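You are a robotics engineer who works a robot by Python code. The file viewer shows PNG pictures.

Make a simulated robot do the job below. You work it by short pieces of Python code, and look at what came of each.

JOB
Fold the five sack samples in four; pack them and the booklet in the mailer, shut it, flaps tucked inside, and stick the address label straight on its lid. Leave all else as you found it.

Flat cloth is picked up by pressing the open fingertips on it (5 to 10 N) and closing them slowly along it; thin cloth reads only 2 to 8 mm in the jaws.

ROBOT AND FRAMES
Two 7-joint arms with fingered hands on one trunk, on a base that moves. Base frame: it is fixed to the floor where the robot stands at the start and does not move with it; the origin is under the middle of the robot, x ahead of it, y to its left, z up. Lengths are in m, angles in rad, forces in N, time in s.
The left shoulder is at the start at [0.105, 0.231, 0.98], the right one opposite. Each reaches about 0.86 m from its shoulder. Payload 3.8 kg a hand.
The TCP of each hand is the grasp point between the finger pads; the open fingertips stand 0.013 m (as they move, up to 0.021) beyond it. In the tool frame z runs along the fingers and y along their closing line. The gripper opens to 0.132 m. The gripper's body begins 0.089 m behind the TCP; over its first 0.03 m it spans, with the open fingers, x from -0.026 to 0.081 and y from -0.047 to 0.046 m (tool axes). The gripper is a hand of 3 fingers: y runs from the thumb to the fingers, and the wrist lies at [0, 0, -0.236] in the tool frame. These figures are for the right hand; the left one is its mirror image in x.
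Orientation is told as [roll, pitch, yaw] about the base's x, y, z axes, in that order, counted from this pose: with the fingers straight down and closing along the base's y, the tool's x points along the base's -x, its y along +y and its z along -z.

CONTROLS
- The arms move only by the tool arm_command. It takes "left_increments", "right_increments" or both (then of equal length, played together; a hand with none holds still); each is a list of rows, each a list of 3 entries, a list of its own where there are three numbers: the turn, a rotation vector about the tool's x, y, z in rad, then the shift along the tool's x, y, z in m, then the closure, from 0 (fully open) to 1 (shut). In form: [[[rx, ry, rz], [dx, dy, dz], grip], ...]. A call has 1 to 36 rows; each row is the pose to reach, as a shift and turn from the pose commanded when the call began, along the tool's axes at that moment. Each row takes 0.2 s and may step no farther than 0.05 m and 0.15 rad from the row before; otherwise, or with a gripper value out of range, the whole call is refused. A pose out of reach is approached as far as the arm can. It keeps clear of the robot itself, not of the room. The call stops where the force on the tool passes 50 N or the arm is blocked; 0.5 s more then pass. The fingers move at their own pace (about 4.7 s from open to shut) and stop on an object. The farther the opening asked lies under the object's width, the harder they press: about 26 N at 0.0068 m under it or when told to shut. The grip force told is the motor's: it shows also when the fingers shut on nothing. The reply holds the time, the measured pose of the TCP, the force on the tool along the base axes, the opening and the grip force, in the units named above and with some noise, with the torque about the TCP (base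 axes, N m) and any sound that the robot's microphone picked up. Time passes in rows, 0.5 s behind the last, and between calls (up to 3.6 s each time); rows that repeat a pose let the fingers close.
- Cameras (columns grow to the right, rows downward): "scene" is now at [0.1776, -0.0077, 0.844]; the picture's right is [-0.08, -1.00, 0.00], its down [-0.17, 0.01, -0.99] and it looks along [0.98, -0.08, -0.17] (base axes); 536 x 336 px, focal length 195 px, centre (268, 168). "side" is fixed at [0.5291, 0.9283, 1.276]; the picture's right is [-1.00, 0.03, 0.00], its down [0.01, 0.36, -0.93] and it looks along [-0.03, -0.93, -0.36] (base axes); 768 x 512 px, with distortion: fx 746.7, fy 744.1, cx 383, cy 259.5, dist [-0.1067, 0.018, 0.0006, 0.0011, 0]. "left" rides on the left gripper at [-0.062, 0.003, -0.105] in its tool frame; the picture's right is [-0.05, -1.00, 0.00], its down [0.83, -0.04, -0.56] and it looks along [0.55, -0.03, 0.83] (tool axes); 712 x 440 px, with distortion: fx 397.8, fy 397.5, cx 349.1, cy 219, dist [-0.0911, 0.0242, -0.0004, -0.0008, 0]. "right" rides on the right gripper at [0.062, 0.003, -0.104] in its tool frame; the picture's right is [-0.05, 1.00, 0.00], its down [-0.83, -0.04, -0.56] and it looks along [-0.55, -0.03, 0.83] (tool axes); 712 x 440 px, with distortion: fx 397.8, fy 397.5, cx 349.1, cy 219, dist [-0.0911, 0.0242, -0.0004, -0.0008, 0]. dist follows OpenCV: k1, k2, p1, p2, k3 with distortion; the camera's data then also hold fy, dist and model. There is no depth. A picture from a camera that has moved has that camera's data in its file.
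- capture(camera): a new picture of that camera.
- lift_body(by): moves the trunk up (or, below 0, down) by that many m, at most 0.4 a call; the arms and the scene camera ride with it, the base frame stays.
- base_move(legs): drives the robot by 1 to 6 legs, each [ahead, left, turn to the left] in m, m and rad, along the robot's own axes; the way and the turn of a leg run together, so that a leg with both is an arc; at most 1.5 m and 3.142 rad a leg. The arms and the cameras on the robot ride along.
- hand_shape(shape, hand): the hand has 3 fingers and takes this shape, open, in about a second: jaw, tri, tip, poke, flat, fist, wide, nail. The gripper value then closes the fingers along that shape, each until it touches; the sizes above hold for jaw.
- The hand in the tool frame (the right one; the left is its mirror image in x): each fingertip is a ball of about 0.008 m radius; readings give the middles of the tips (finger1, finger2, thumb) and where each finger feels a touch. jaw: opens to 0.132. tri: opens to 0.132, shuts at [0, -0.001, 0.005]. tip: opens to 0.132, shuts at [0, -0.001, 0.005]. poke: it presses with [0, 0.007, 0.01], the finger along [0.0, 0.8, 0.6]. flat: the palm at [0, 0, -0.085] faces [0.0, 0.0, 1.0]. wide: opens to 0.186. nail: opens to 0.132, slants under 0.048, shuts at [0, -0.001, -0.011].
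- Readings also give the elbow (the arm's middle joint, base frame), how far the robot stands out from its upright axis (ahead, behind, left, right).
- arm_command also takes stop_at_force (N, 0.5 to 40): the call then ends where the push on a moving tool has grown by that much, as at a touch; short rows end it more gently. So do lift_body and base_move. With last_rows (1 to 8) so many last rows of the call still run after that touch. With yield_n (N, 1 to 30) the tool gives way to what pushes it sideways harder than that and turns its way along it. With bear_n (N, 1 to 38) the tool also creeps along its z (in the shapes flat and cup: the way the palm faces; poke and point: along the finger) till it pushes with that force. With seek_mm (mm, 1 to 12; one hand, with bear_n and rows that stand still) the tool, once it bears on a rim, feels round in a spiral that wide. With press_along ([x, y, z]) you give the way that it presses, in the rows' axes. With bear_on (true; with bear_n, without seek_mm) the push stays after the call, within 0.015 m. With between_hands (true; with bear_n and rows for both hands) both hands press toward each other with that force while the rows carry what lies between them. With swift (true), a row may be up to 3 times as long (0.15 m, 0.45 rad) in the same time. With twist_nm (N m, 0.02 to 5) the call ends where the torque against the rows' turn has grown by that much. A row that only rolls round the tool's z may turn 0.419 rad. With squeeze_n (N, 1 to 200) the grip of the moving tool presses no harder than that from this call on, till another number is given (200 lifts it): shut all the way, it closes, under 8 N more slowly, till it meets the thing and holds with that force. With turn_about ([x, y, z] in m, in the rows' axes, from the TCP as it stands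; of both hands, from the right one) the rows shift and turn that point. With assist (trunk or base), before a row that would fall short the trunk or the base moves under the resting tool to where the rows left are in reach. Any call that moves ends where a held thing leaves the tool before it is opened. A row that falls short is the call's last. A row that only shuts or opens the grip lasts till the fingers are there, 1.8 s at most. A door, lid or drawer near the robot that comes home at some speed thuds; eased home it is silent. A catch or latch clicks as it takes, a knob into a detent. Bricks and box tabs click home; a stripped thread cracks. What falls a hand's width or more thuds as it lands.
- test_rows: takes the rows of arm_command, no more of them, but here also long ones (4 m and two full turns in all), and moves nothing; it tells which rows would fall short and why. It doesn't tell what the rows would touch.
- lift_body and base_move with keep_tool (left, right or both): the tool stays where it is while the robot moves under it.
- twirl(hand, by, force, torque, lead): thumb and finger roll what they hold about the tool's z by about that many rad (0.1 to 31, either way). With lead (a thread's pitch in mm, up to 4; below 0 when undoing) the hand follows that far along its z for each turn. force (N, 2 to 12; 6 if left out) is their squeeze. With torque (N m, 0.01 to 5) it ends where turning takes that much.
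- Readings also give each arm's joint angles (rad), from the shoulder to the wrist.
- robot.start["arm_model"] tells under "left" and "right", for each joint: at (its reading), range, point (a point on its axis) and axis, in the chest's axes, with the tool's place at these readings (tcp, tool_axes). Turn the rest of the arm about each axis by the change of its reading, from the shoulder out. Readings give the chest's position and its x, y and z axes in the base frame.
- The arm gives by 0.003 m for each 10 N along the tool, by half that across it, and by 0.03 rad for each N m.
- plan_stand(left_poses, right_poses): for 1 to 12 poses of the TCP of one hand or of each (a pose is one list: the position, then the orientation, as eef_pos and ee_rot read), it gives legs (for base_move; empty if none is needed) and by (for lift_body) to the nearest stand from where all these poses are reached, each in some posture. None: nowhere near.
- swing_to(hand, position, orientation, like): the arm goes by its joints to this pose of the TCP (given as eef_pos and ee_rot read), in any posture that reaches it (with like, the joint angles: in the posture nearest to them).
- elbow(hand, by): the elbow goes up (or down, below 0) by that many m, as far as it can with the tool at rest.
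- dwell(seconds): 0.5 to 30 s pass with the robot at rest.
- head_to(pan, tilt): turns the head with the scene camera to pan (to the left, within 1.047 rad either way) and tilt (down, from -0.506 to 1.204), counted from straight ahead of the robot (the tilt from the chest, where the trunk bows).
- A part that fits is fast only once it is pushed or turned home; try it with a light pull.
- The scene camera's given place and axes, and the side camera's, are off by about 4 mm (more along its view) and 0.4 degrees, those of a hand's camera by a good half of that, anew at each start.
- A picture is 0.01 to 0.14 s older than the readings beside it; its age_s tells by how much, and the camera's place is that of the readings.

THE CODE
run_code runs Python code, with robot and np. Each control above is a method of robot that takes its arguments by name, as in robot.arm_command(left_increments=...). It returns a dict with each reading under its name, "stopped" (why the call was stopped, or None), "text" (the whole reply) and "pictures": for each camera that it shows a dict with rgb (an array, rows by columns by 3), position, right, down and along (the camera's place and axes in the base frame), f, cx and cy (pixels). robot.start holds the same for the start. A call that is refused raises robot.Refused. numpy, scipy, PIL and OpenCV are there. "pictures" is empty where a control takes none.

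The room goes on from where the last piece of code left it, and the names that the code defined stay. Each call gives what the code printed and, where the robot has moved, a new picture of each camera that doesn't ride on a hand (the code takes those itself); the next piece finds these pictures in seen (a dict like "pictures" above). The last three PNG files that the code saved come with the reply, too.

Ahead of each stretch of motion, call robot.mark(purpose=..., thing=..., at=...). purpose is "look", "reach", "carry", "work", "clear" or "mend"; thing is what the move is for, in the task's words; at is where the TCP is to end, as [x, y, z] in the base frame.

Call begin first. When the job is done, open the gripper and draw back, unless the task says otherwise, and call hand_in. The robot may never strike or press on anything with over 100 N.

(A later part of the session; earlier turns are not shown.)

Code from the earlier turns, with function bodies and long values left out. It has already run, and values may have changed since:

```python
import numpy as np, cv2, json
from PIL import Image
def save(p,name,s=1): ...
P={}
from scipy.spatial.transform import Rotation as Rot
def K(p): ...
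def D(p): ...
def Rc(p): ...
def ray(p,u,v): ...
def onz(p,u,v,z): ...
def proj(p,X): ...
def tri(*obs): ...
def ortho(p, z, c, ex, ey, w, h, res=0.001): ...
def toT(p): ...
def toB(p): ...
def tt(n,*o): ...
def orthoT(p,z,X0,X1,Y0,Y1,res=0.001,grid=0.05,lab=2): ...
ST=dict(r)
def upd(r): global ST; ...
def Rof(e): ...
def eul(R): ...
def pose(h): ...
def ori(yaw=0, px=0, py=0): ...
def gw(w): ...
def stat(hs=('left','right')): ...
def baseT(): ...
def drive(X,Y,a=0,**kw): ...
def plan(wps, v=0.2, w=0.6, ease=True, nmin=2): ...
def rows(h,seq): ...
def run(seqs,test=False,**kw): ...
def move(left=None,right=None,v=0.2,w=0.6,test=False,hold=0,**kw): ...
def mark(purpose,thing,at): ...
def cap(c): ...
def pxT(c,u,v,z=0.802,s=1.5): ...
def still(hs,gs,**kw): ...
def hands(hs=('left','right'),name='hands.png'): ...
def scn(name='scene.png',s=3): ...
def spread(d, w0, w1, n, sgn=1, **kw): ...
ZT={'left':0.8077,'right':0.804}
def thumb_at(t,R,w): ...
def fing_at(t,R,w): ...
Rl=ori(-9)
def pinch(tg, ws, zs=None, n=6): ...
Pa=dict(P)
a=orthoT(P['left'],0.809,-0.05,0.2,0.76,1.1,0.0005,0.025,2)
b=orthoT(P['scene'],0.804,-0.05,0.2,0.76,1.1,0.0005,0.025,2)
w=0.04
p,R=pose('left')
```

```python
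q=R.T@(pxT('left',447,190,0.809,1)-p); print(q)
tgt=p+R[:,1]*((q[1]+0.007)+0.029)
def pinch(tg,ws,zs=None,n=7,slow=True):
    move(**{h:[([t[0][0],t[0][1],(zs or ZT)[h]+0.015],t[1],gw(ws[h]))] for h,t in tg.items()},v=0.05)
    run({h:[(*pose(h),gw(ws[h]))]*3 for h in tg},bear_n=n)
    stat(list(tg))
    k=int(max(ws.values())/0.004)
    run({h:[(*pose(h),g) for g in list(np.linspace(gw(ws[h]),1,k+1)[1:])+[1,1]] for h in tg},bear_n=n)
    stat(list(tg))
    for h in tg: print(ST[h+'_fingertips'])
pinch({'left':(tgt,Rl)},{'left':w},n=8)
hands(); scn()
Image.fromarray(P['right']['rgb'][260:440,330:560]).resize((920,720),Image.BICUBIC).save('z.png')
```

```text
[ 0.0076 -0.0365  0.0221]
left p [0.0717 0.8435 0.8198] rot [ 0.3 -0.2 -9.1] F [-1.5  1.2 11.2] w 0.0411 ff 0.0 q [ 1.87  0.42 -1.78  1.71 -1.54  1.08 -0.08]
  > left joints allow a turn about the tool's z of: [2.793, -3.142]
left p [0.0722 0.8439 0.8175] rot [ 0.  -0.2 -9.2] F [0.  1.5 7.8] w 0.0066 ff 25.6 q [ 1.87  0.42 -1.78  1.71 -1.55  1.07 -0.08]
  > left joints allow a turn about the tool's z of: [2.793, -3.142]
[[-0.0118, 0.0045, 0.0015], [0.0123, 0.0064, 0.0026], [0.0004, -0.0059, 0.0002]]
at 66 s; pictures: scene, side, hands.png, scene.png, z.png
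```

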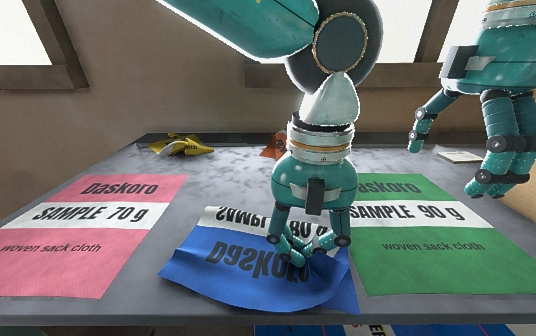

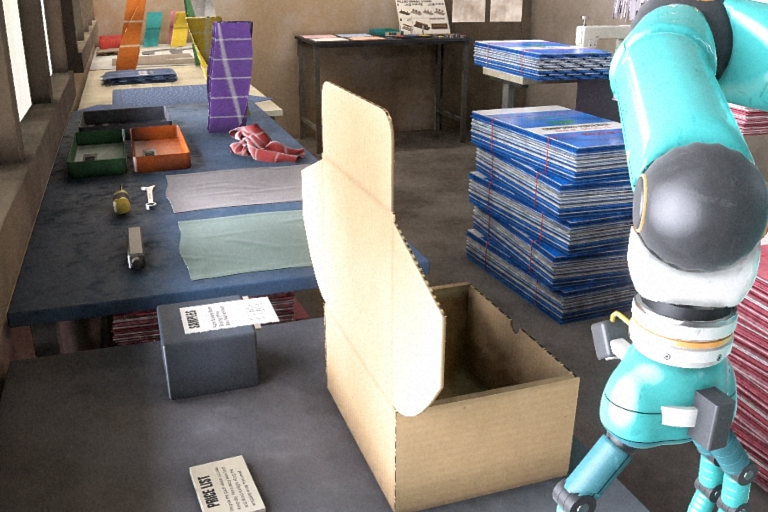

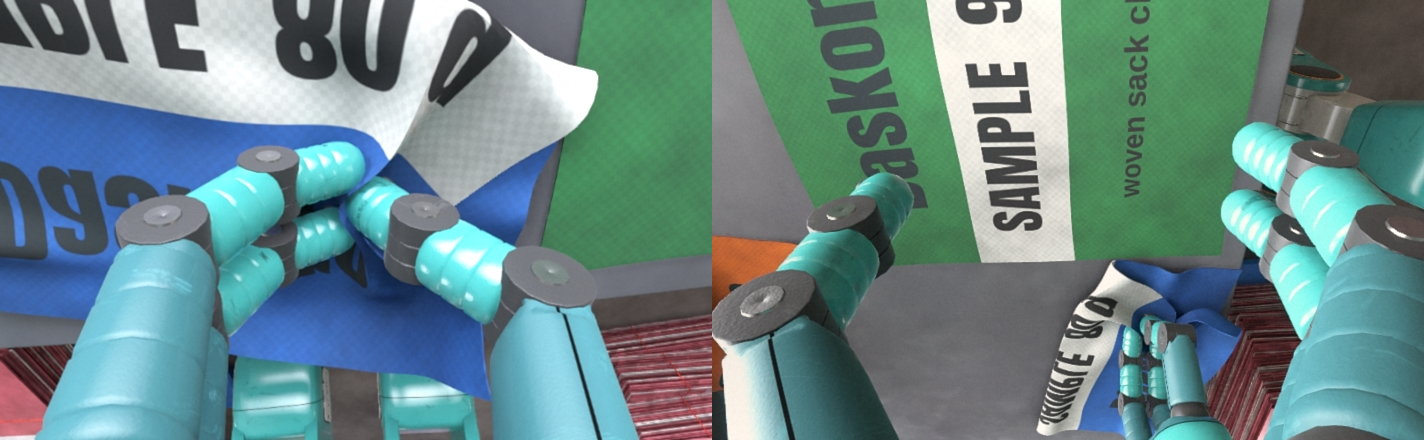

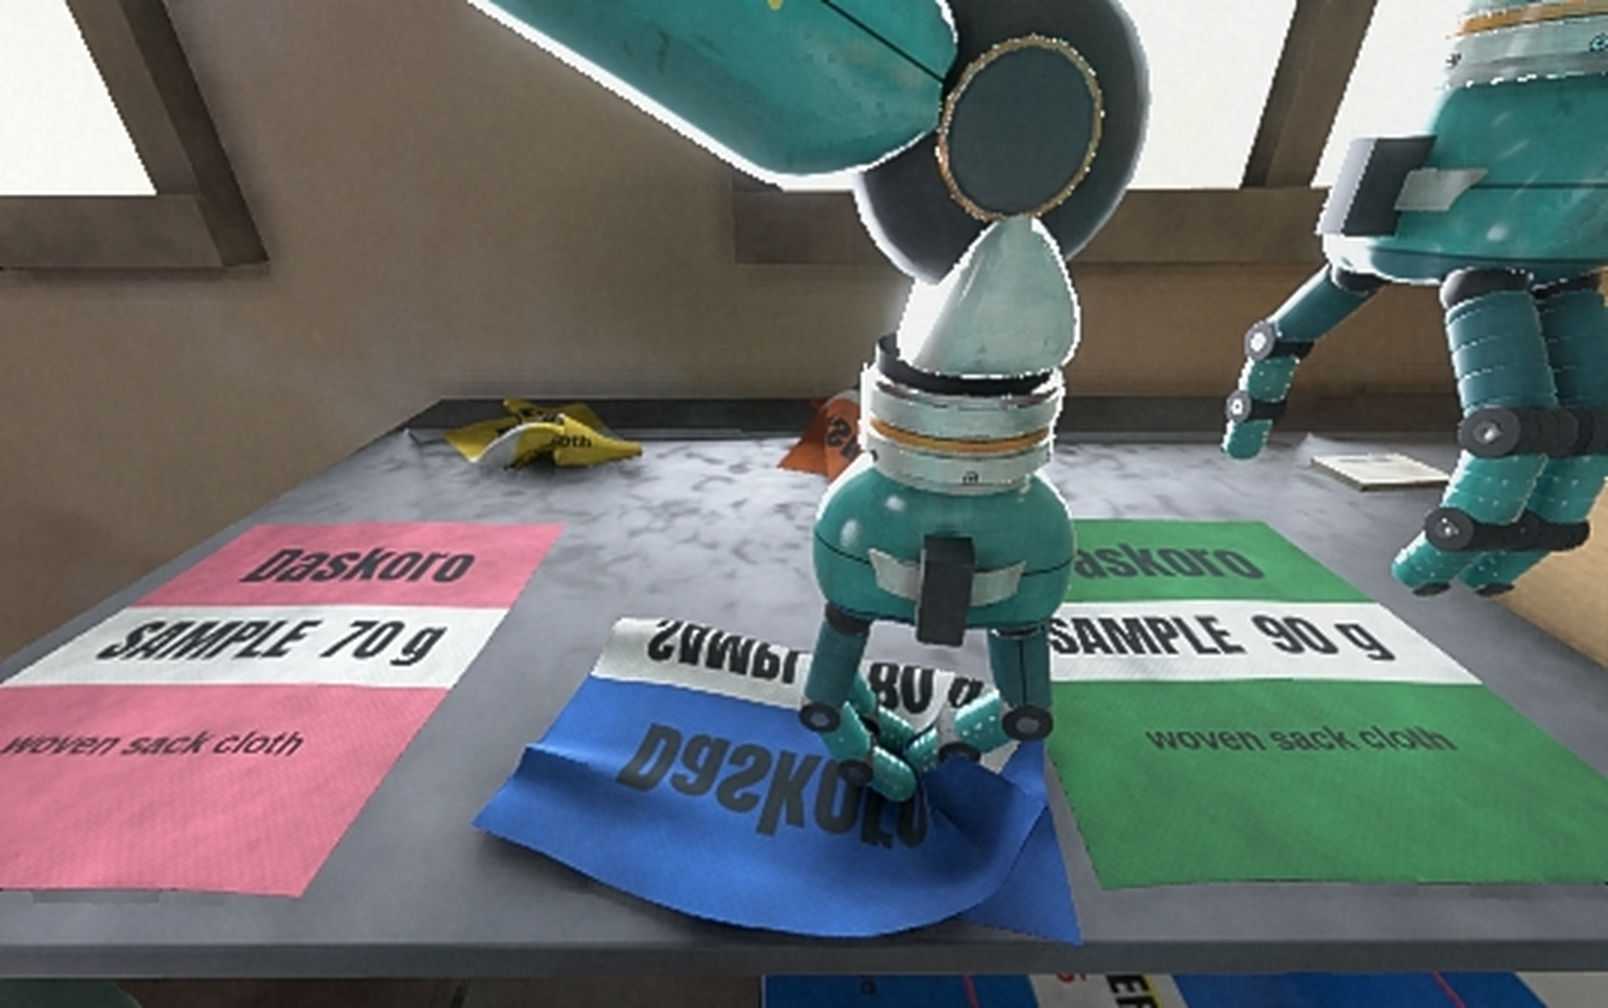

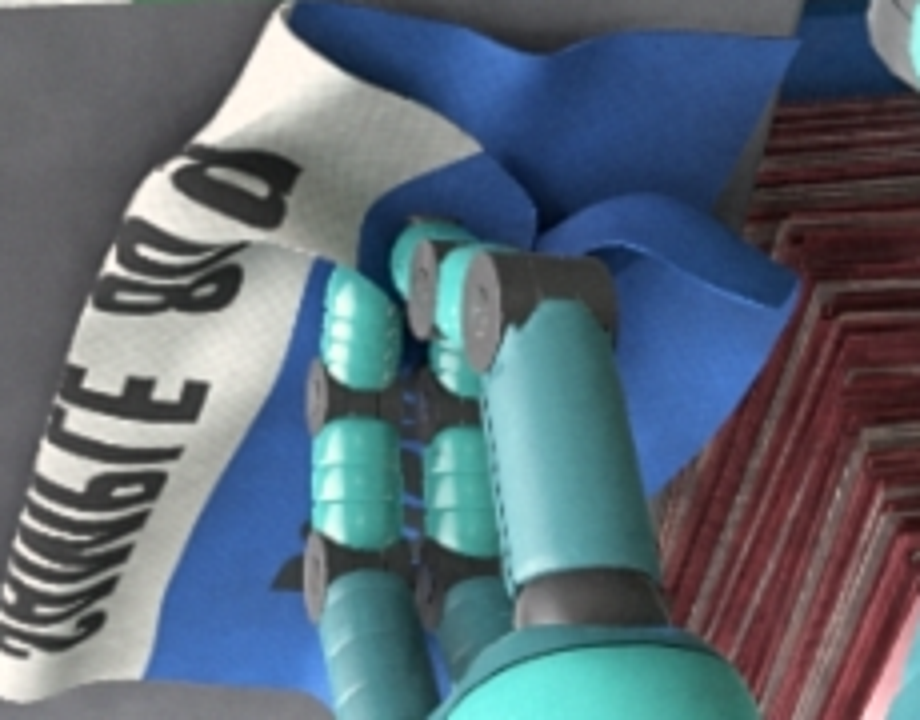

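```python
w=0.045
mark('mend','blue sack sample, pinch both layers',[0.07,0.825,0.835])
p,R=pose('left')
run({'left':[(p+[0,0,0.008],R,1),(p+[0,-0.004,0.014],R,gw(w))]+[(p+np.array([-0.001*k,-0.004-0.004*k,0.016+0.001*k]),R,gw(w)) for k in range(1,6)]})
stat(['left']); hands(); scn()
Image.fromarray(P['right']['rgb'][240:440,330:560]).resize((920,800),Image.BICUBIC).save('z.png')
```

```text
left p [0.0666 0.8197 0.8356] rot [ 0.  -0.1 -9.3] F [ 0.3  0.2 -0.2] w 0.0462 ff 0.0 q [ 1.9   0.38 -1.74  1.68 -1.5   1.11 -0.07]
  > left joints allow a turn about the tool's z of: [2.793, -3.142]
at 68 s; pictures: scene, side, hands.png, scene.png, z.png
```

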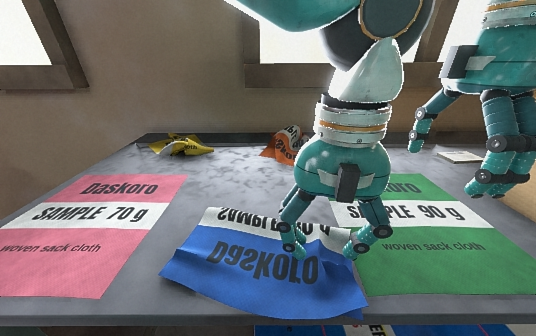

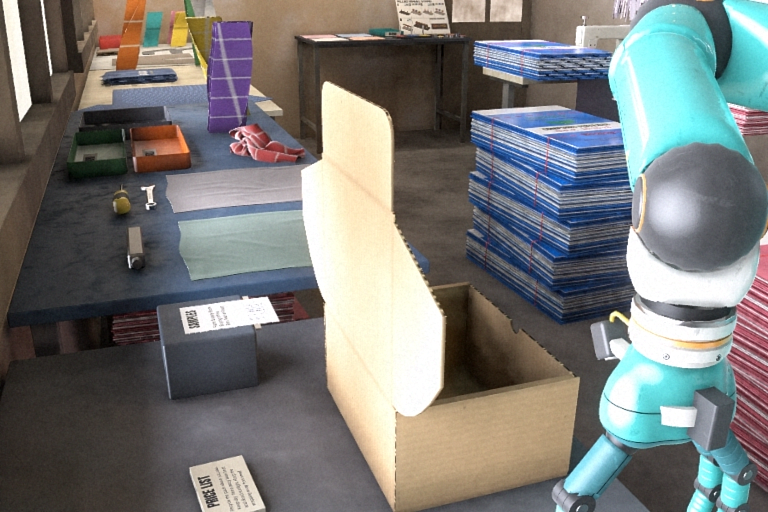

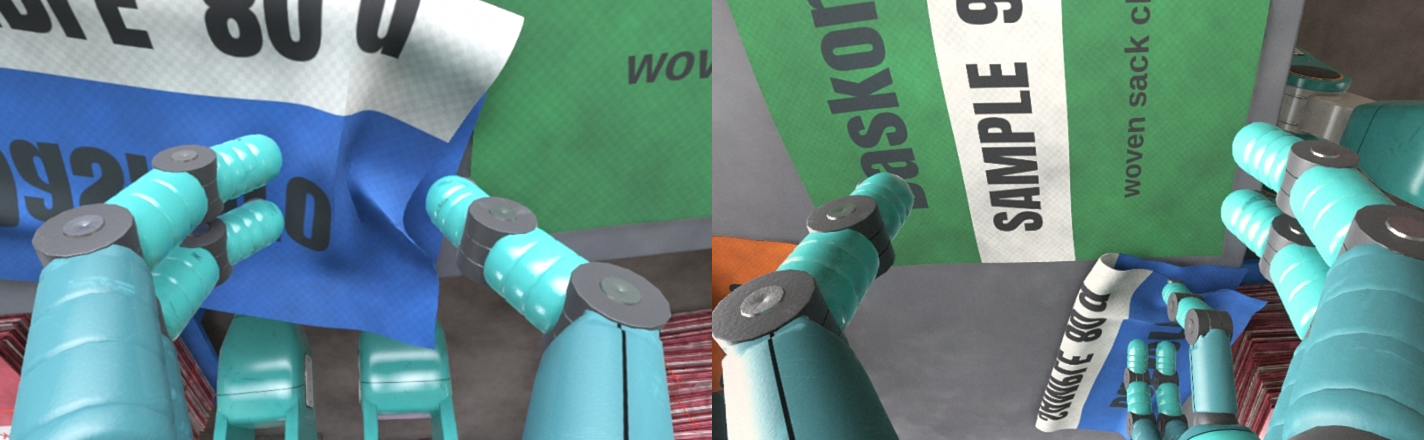

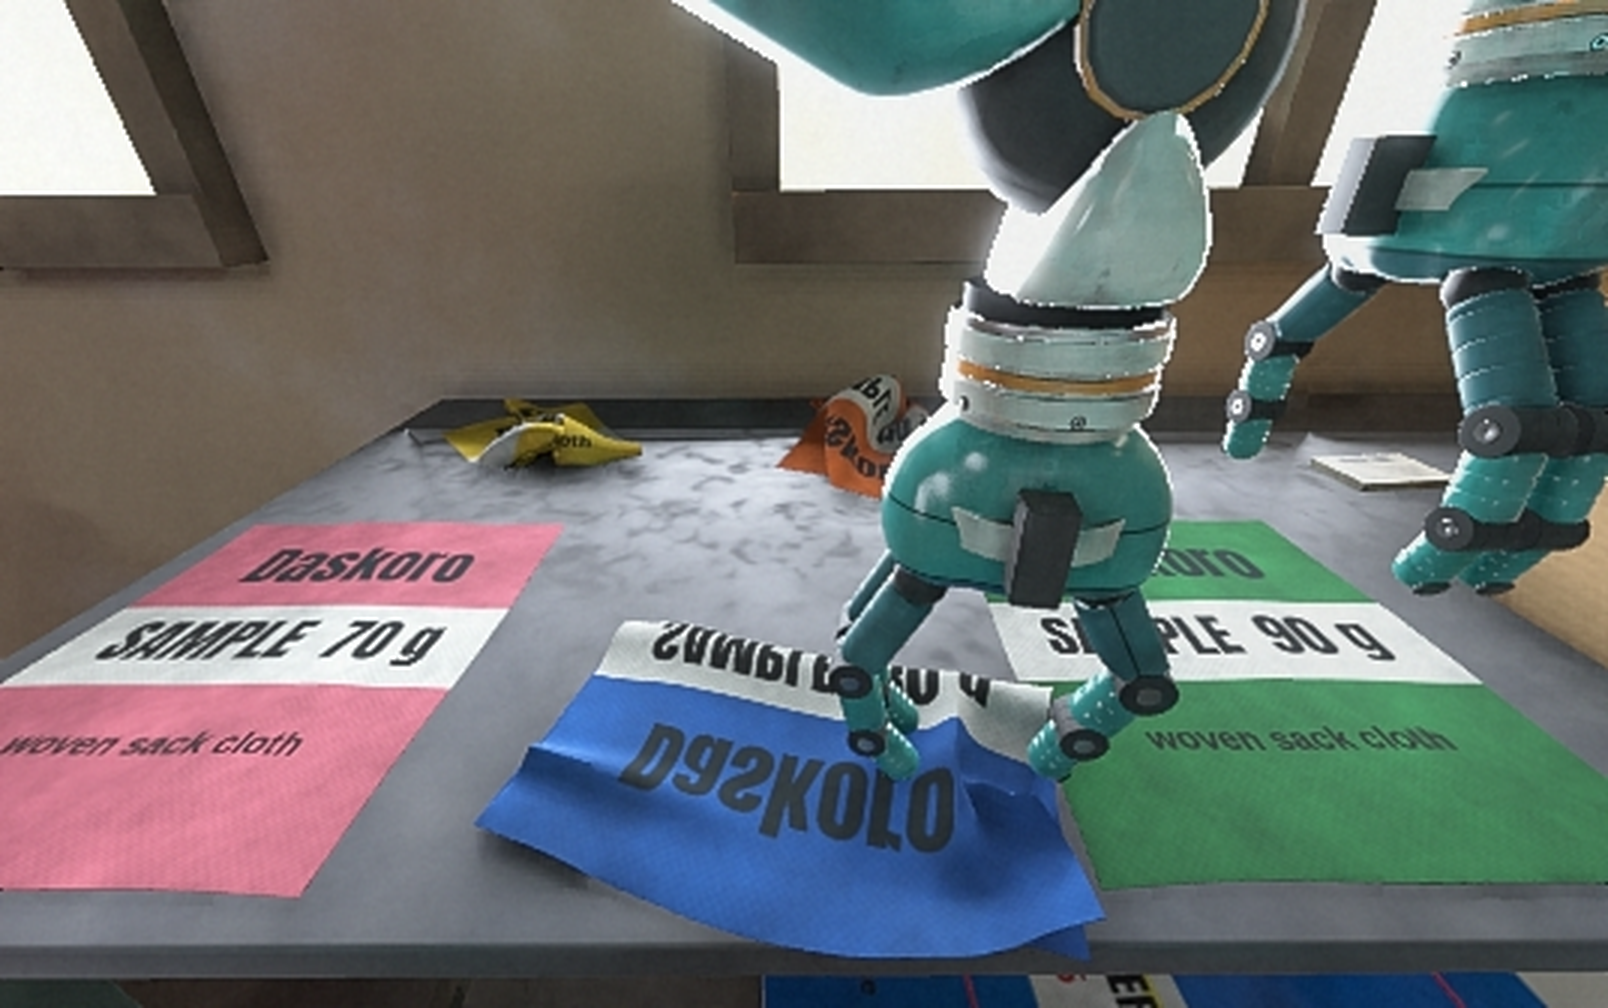

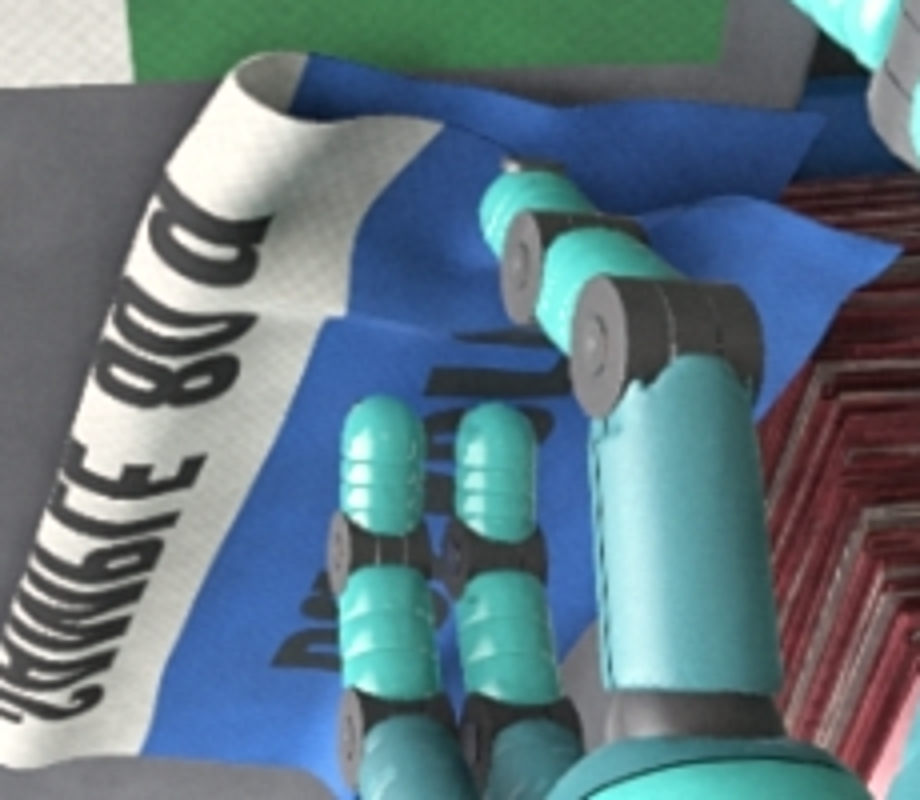

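```python
p,R=pose('left')
for u,v in ((484,97),(462,160),(447,195),(437,250),(405,222)):
    q=pxT('left',u,v,0.808,1); print(q,R.T@(q-p))
e=pxT('left',451,183,0.808,1)
yaw=-13
Rl=ori(yaw)@Rot.from_rotvec([-np.radians(1.3),0,0]).as_matrix()
print(Rl[:,1])
if Rl[2,1]<0: Rl=ori(yaw)@Rot.from_rotvec([np.radians(1.3),0,0]).as_matrix()
dy=ori(yaw)[:,1]
tgt=e+dy*(0.004+0.0315); print(e,tgt)
pinch({'left':(tgt,Rl)},{'left':w},n=10)
hands(); scn()
Image.fromarray(P['right']['rgb'][240:440,330:560]).resize((920,800),Image.BICUBIC).save('z.png')
```

```text
[0.0851 0.772  0.808 ] [-0.0259 -0.0441  0.0277]
[0.0623 0.7786 0.808 ] [-0.0024 -0.0413  0.0276]
[0.048  0.7838 0.808 ] [ 0.0126 -0.0385  0.0276]
[0.0214 0.7873 0.808 ] [ 0.0394 -0.0394  0.0275]
[0.0372 0.8004 0.808 ] [ 0.0259 -0.0239  0.0275]
[0.2249 0.9741 0.0227]
[0.0531 0.7824 0.808 ] [0.0611 0.817  0.808 ]
left p [0.0615 0.8165 0.8193] rot [  1.    0.  -12.9] F [-0.4  0.3  9.4] w 0.0453 ff 8.5 q [ 1.88  0.33 -1.76  1.65 -1.52  1.11 -0.12]
  > left joints allow a turn about the tool's z of: [2.793, -3.142]
left p [0.0618 0.8171 0.8177] rot [  1.2  -0.1 -12.8] F [0.3 1.6 9.3] w 0.012 ff 26.0 q [ 1.88  0.33 -1.76  1.65 -1.53  1.11 -0.12]
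  > left joints allow a turn about the tool's z of: [2.793, -3.142]
[[-0.0117, 0.0082, 0.0022], [0.0117, 0.0099, 0.0024], [0.0002, -0.0082, 0.001]]
at 73 s; pictures: scene, side, hands.png, scene.png, z.png
```

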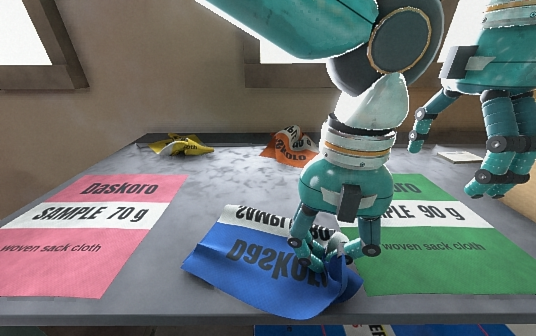

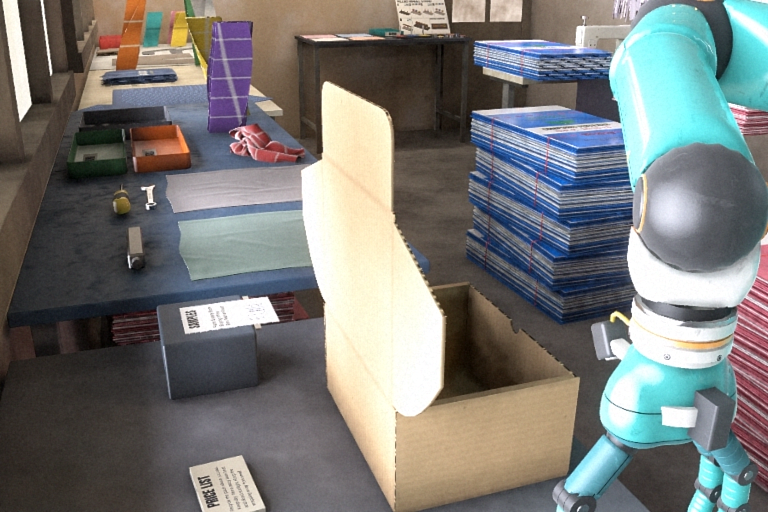

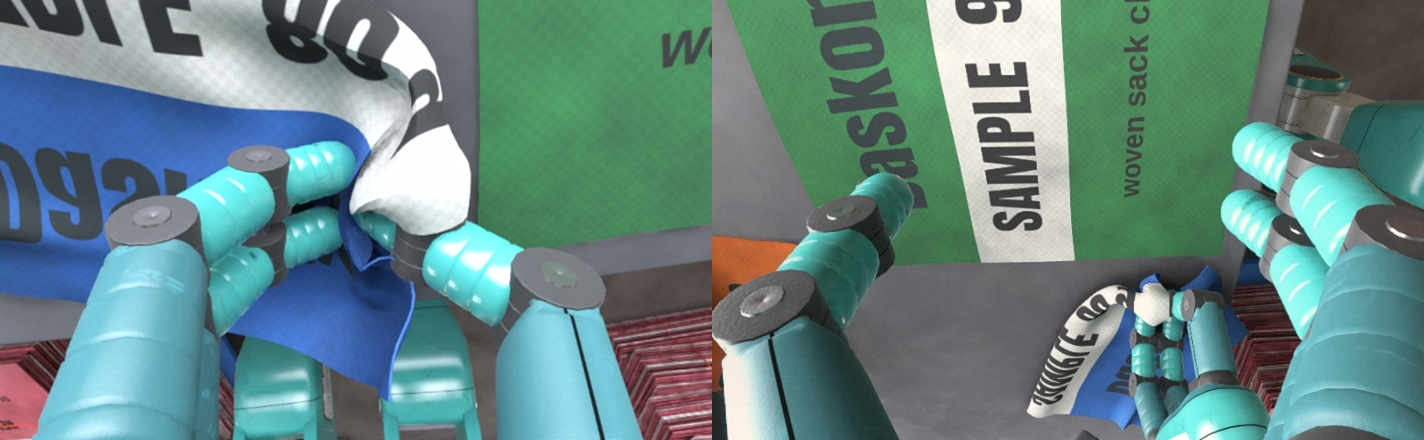

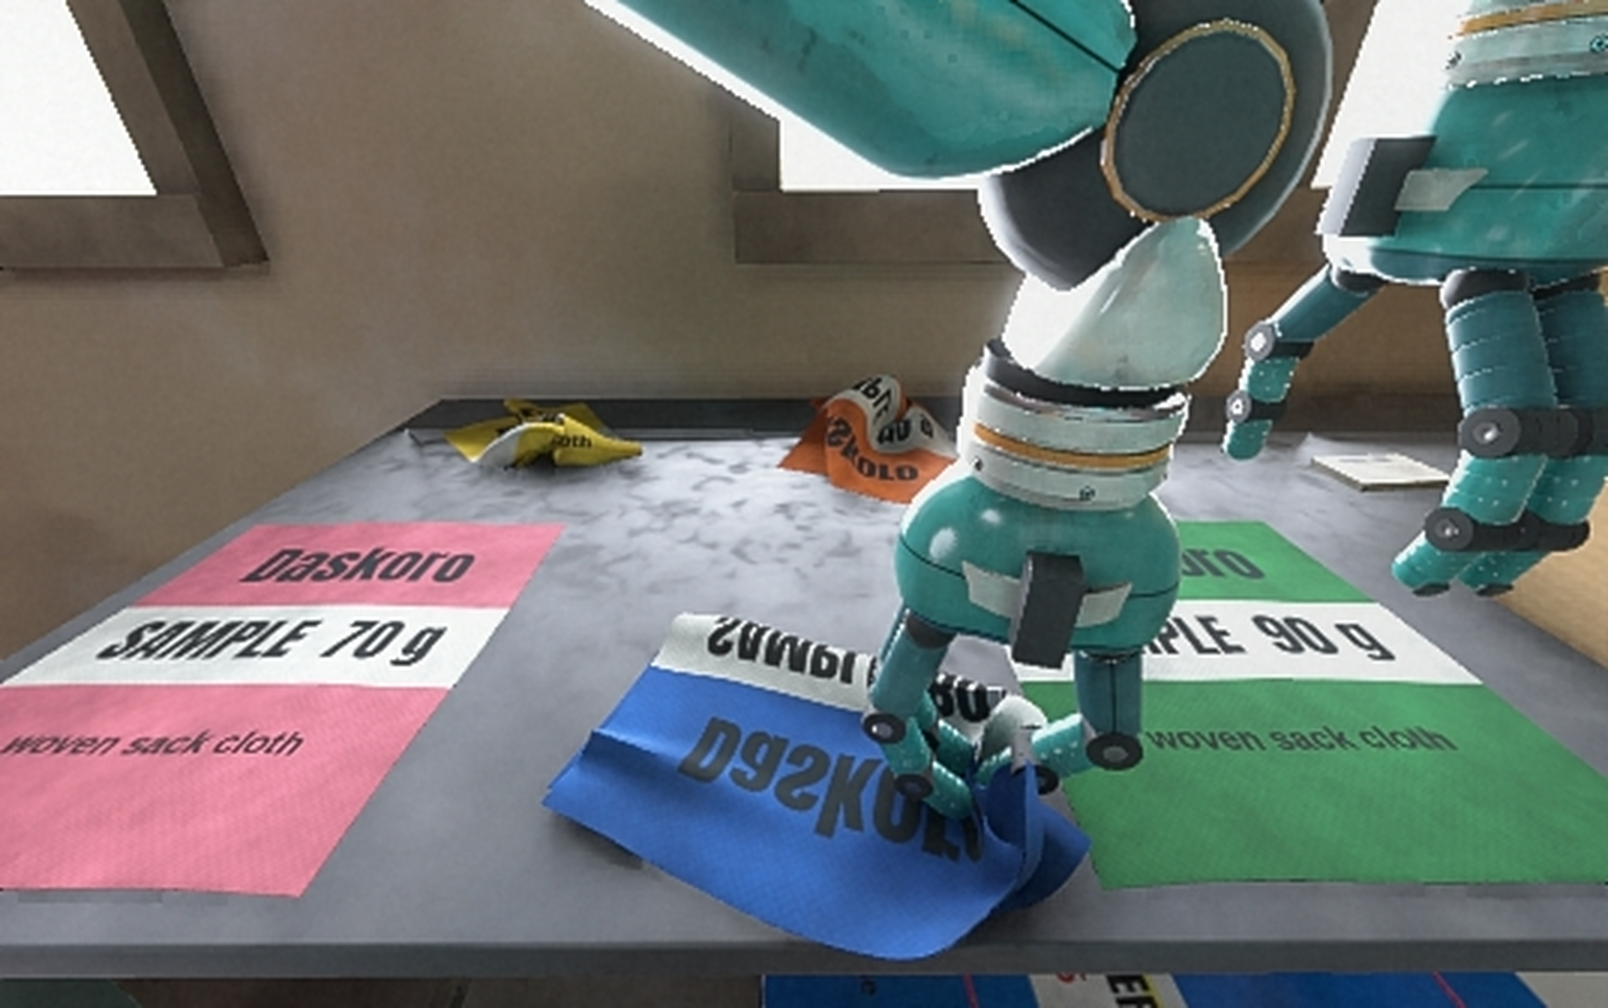

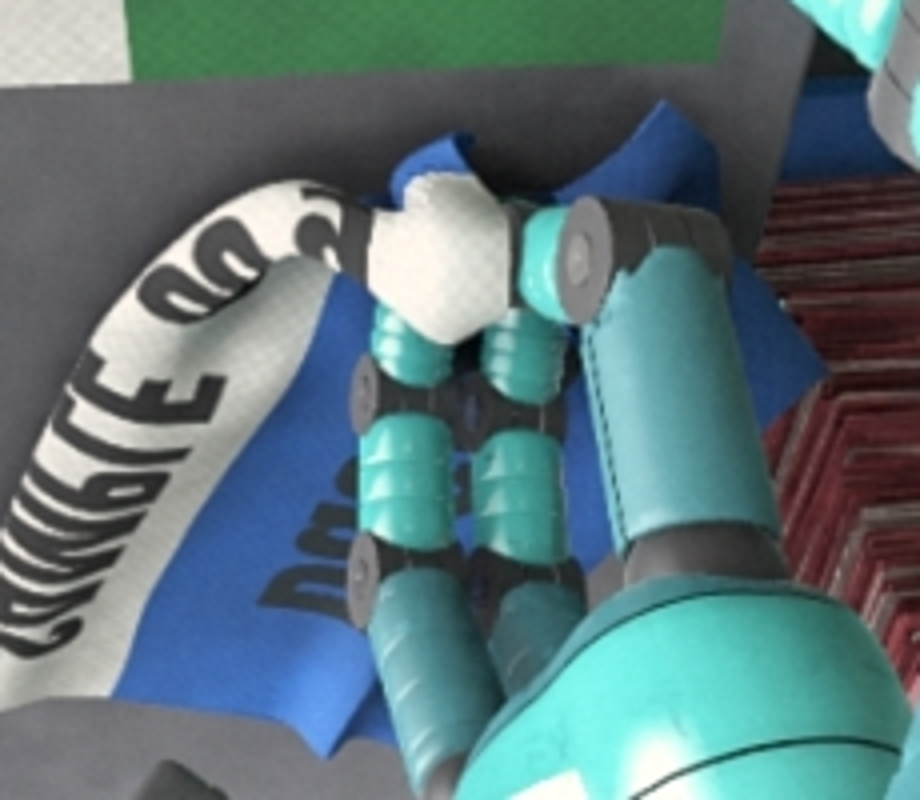

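```python
c1=pxT('scene',678,617,0.808,3); c2=pxT('scene',545,795,0.808,3); print(c1,c2)
mid=(c1+c2)/2+[0.002,0.005,0]
p,R=pose('left'); d=mid-p; d[2]=0; Ld=np.linalg.norm(d); d/=Ld; yaw=np.degrees(np.arctan2(-d[0],d[1])); print(mid,Ld,yaw)
e12=c1-c2; print('end normal yaw',np.degrees(np.arctan2(e12[1],e12[0])))
def lean(yaw,a): # fingers (tool +y side) go low: tool z tips to -y
    return ori(yaw)@Rot.from_rotvec([np.radians(a),0,0]).as_matrix()
print(lean(0,40)[:,2])
```

```text
[0.172  0.9661 0.808 ] [0.0535 1.0009 0.808 ]
[0.1147 0.9885 0.808 ] 0.17936434760020947 -17.15032300577778
end normal yaw -16.37998796337815
[ 0.     -0.6428 -0.766 ]
at 73 s; pictures: none, as the robot has not moved
```

```python
pth=[(0.167,0.848,5),(0.13,0.882,18),(0.088,0.88,34),(0.060,0.856,45)]
Lw=[(np.r_[(mid-d*s)[:2],z],lean(-16,a),1) for s,z,a in pth]
r=move(left=Lw,v=0.08,test=True)
if 'every row is in reach' in r['text']:
    mark('work','blue sack sample, second fold',Lw[-1][0])
    move(left=Lw,v=0.08)
    stat(['left']); hands(); scn()
    Image.fromarray(P['right']['rgb'][240:440,270:530]).resize((1040,800),Image.BICUBIC).save('z.png')
```

```text
every row is in reach
left fingertips at the last pose, as now bent (base frame): [[0.239, 0.803, 0.844], [0.215, 0.803, 0.842], [0.227, 0.792, 0.857]]
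left p [0.097  0.9318 0.8521] rot [-45.    0.2 -16.2] F [ 1.5 -0.7 -3.4] w 0.0057 ff 26.2 q [ 1.32  1.02 -1.37  1.79 -1.04  0.81 -1.18]
  > left joints allow a turn about the tool's z of: [1.92, -5.411]
at 76 s; pictures: scene, side, hands.png, scene.png, z.png
```

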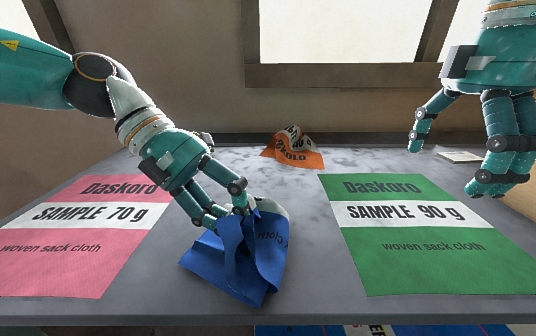

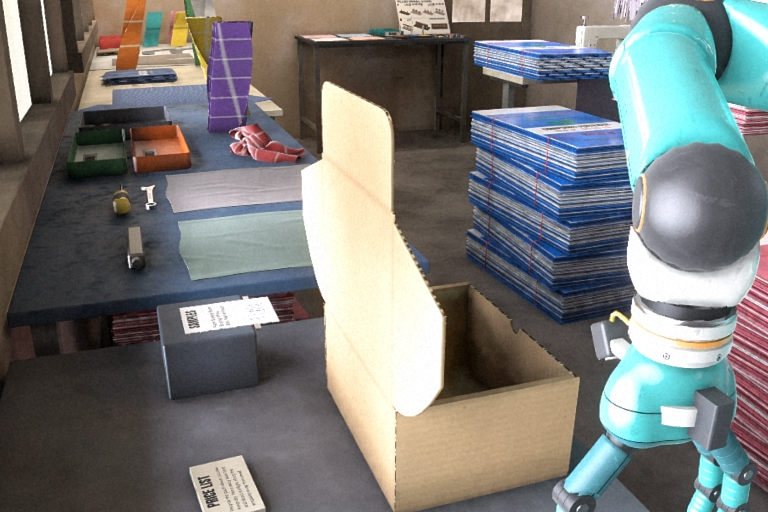

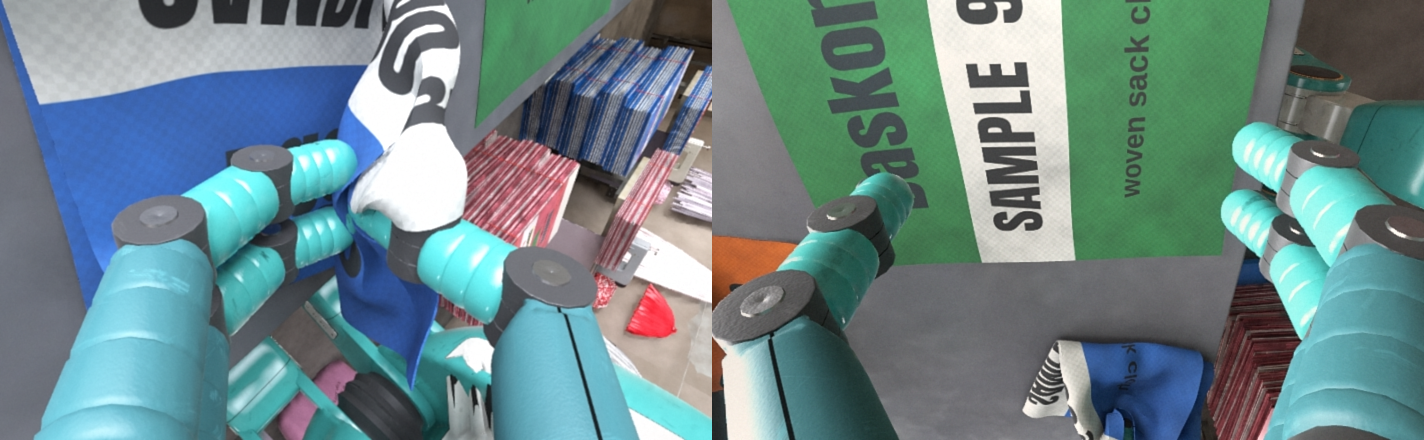

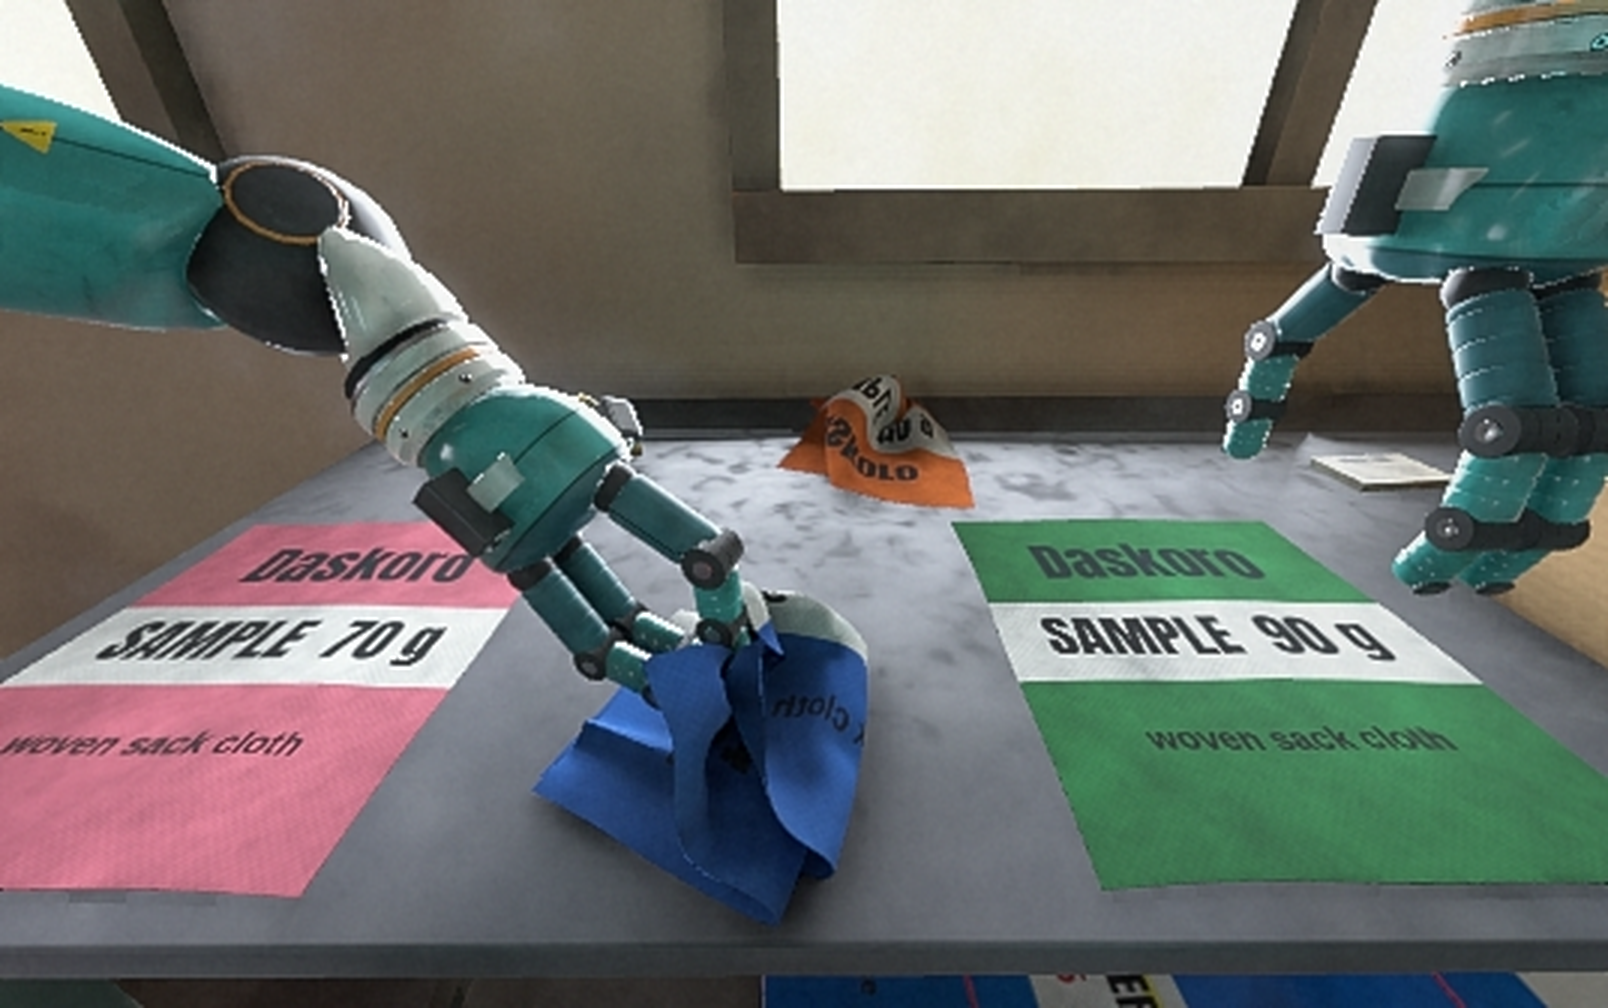

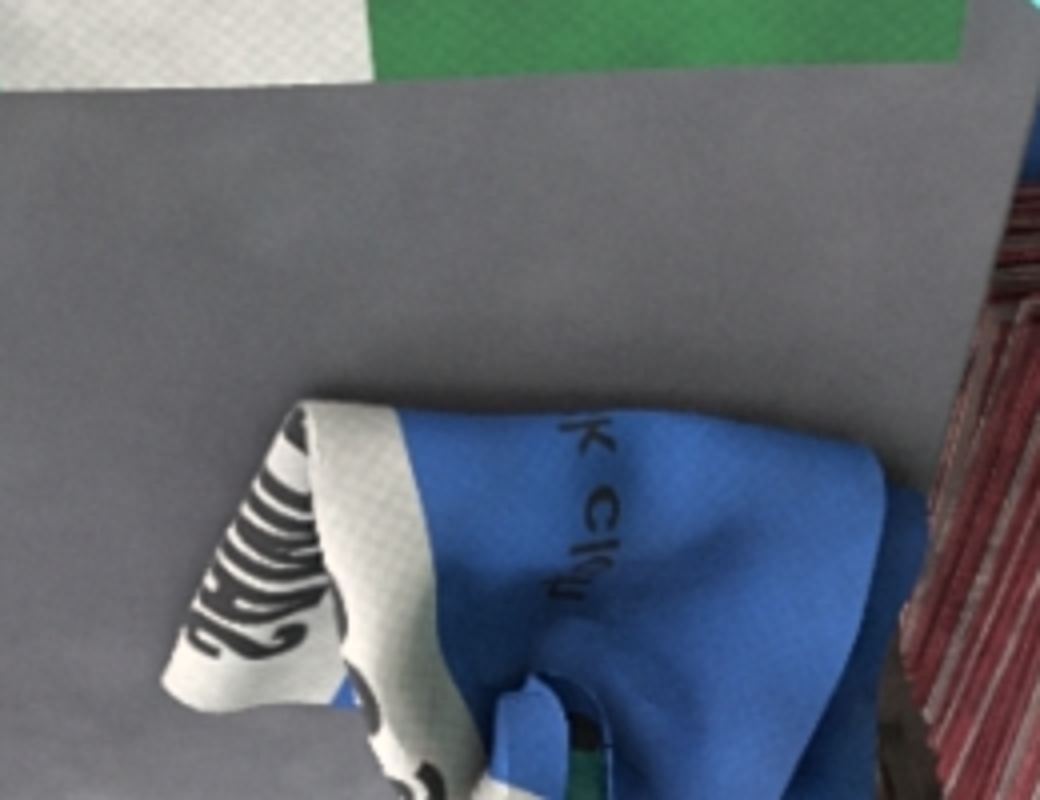

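```python
p,R=pose('left')
mark('clear','blue sack sample',p+d*0.07+[0,0,0.04])
g=gw(0.04)
run({'left':[(p+d*0.006,R,1),(p+d*0.008,R,g)]+[(p+d*(0.008+0.004*k)+[0,0,0.001*k],R,g) for k in range(1,5)]})
hands(name='h0.png'); scn('s0.png')
move(left=[(p+d*0.06+[0,0,0.012],R,g),(p+d*0.09+[0,0,0.06],lean(-5,30),g)],v=0.08)
stat(['left']); scn()
```

```text
left p [0.1237 1.0175 0.9121] rot [-30.1  -0.2  -4.9] F [ 0.8 -0.1 -2.3] w 0.0396 ff 0.0 q [ 1.54  1.27 -1.43  1.95 -1.19  0.91 -0.81]
  > left joints allow a turn about the tool's z of: [2.269, -4.712]
at 79 s; pictures: scene, side, h0.png, s0.png, scene.png
```

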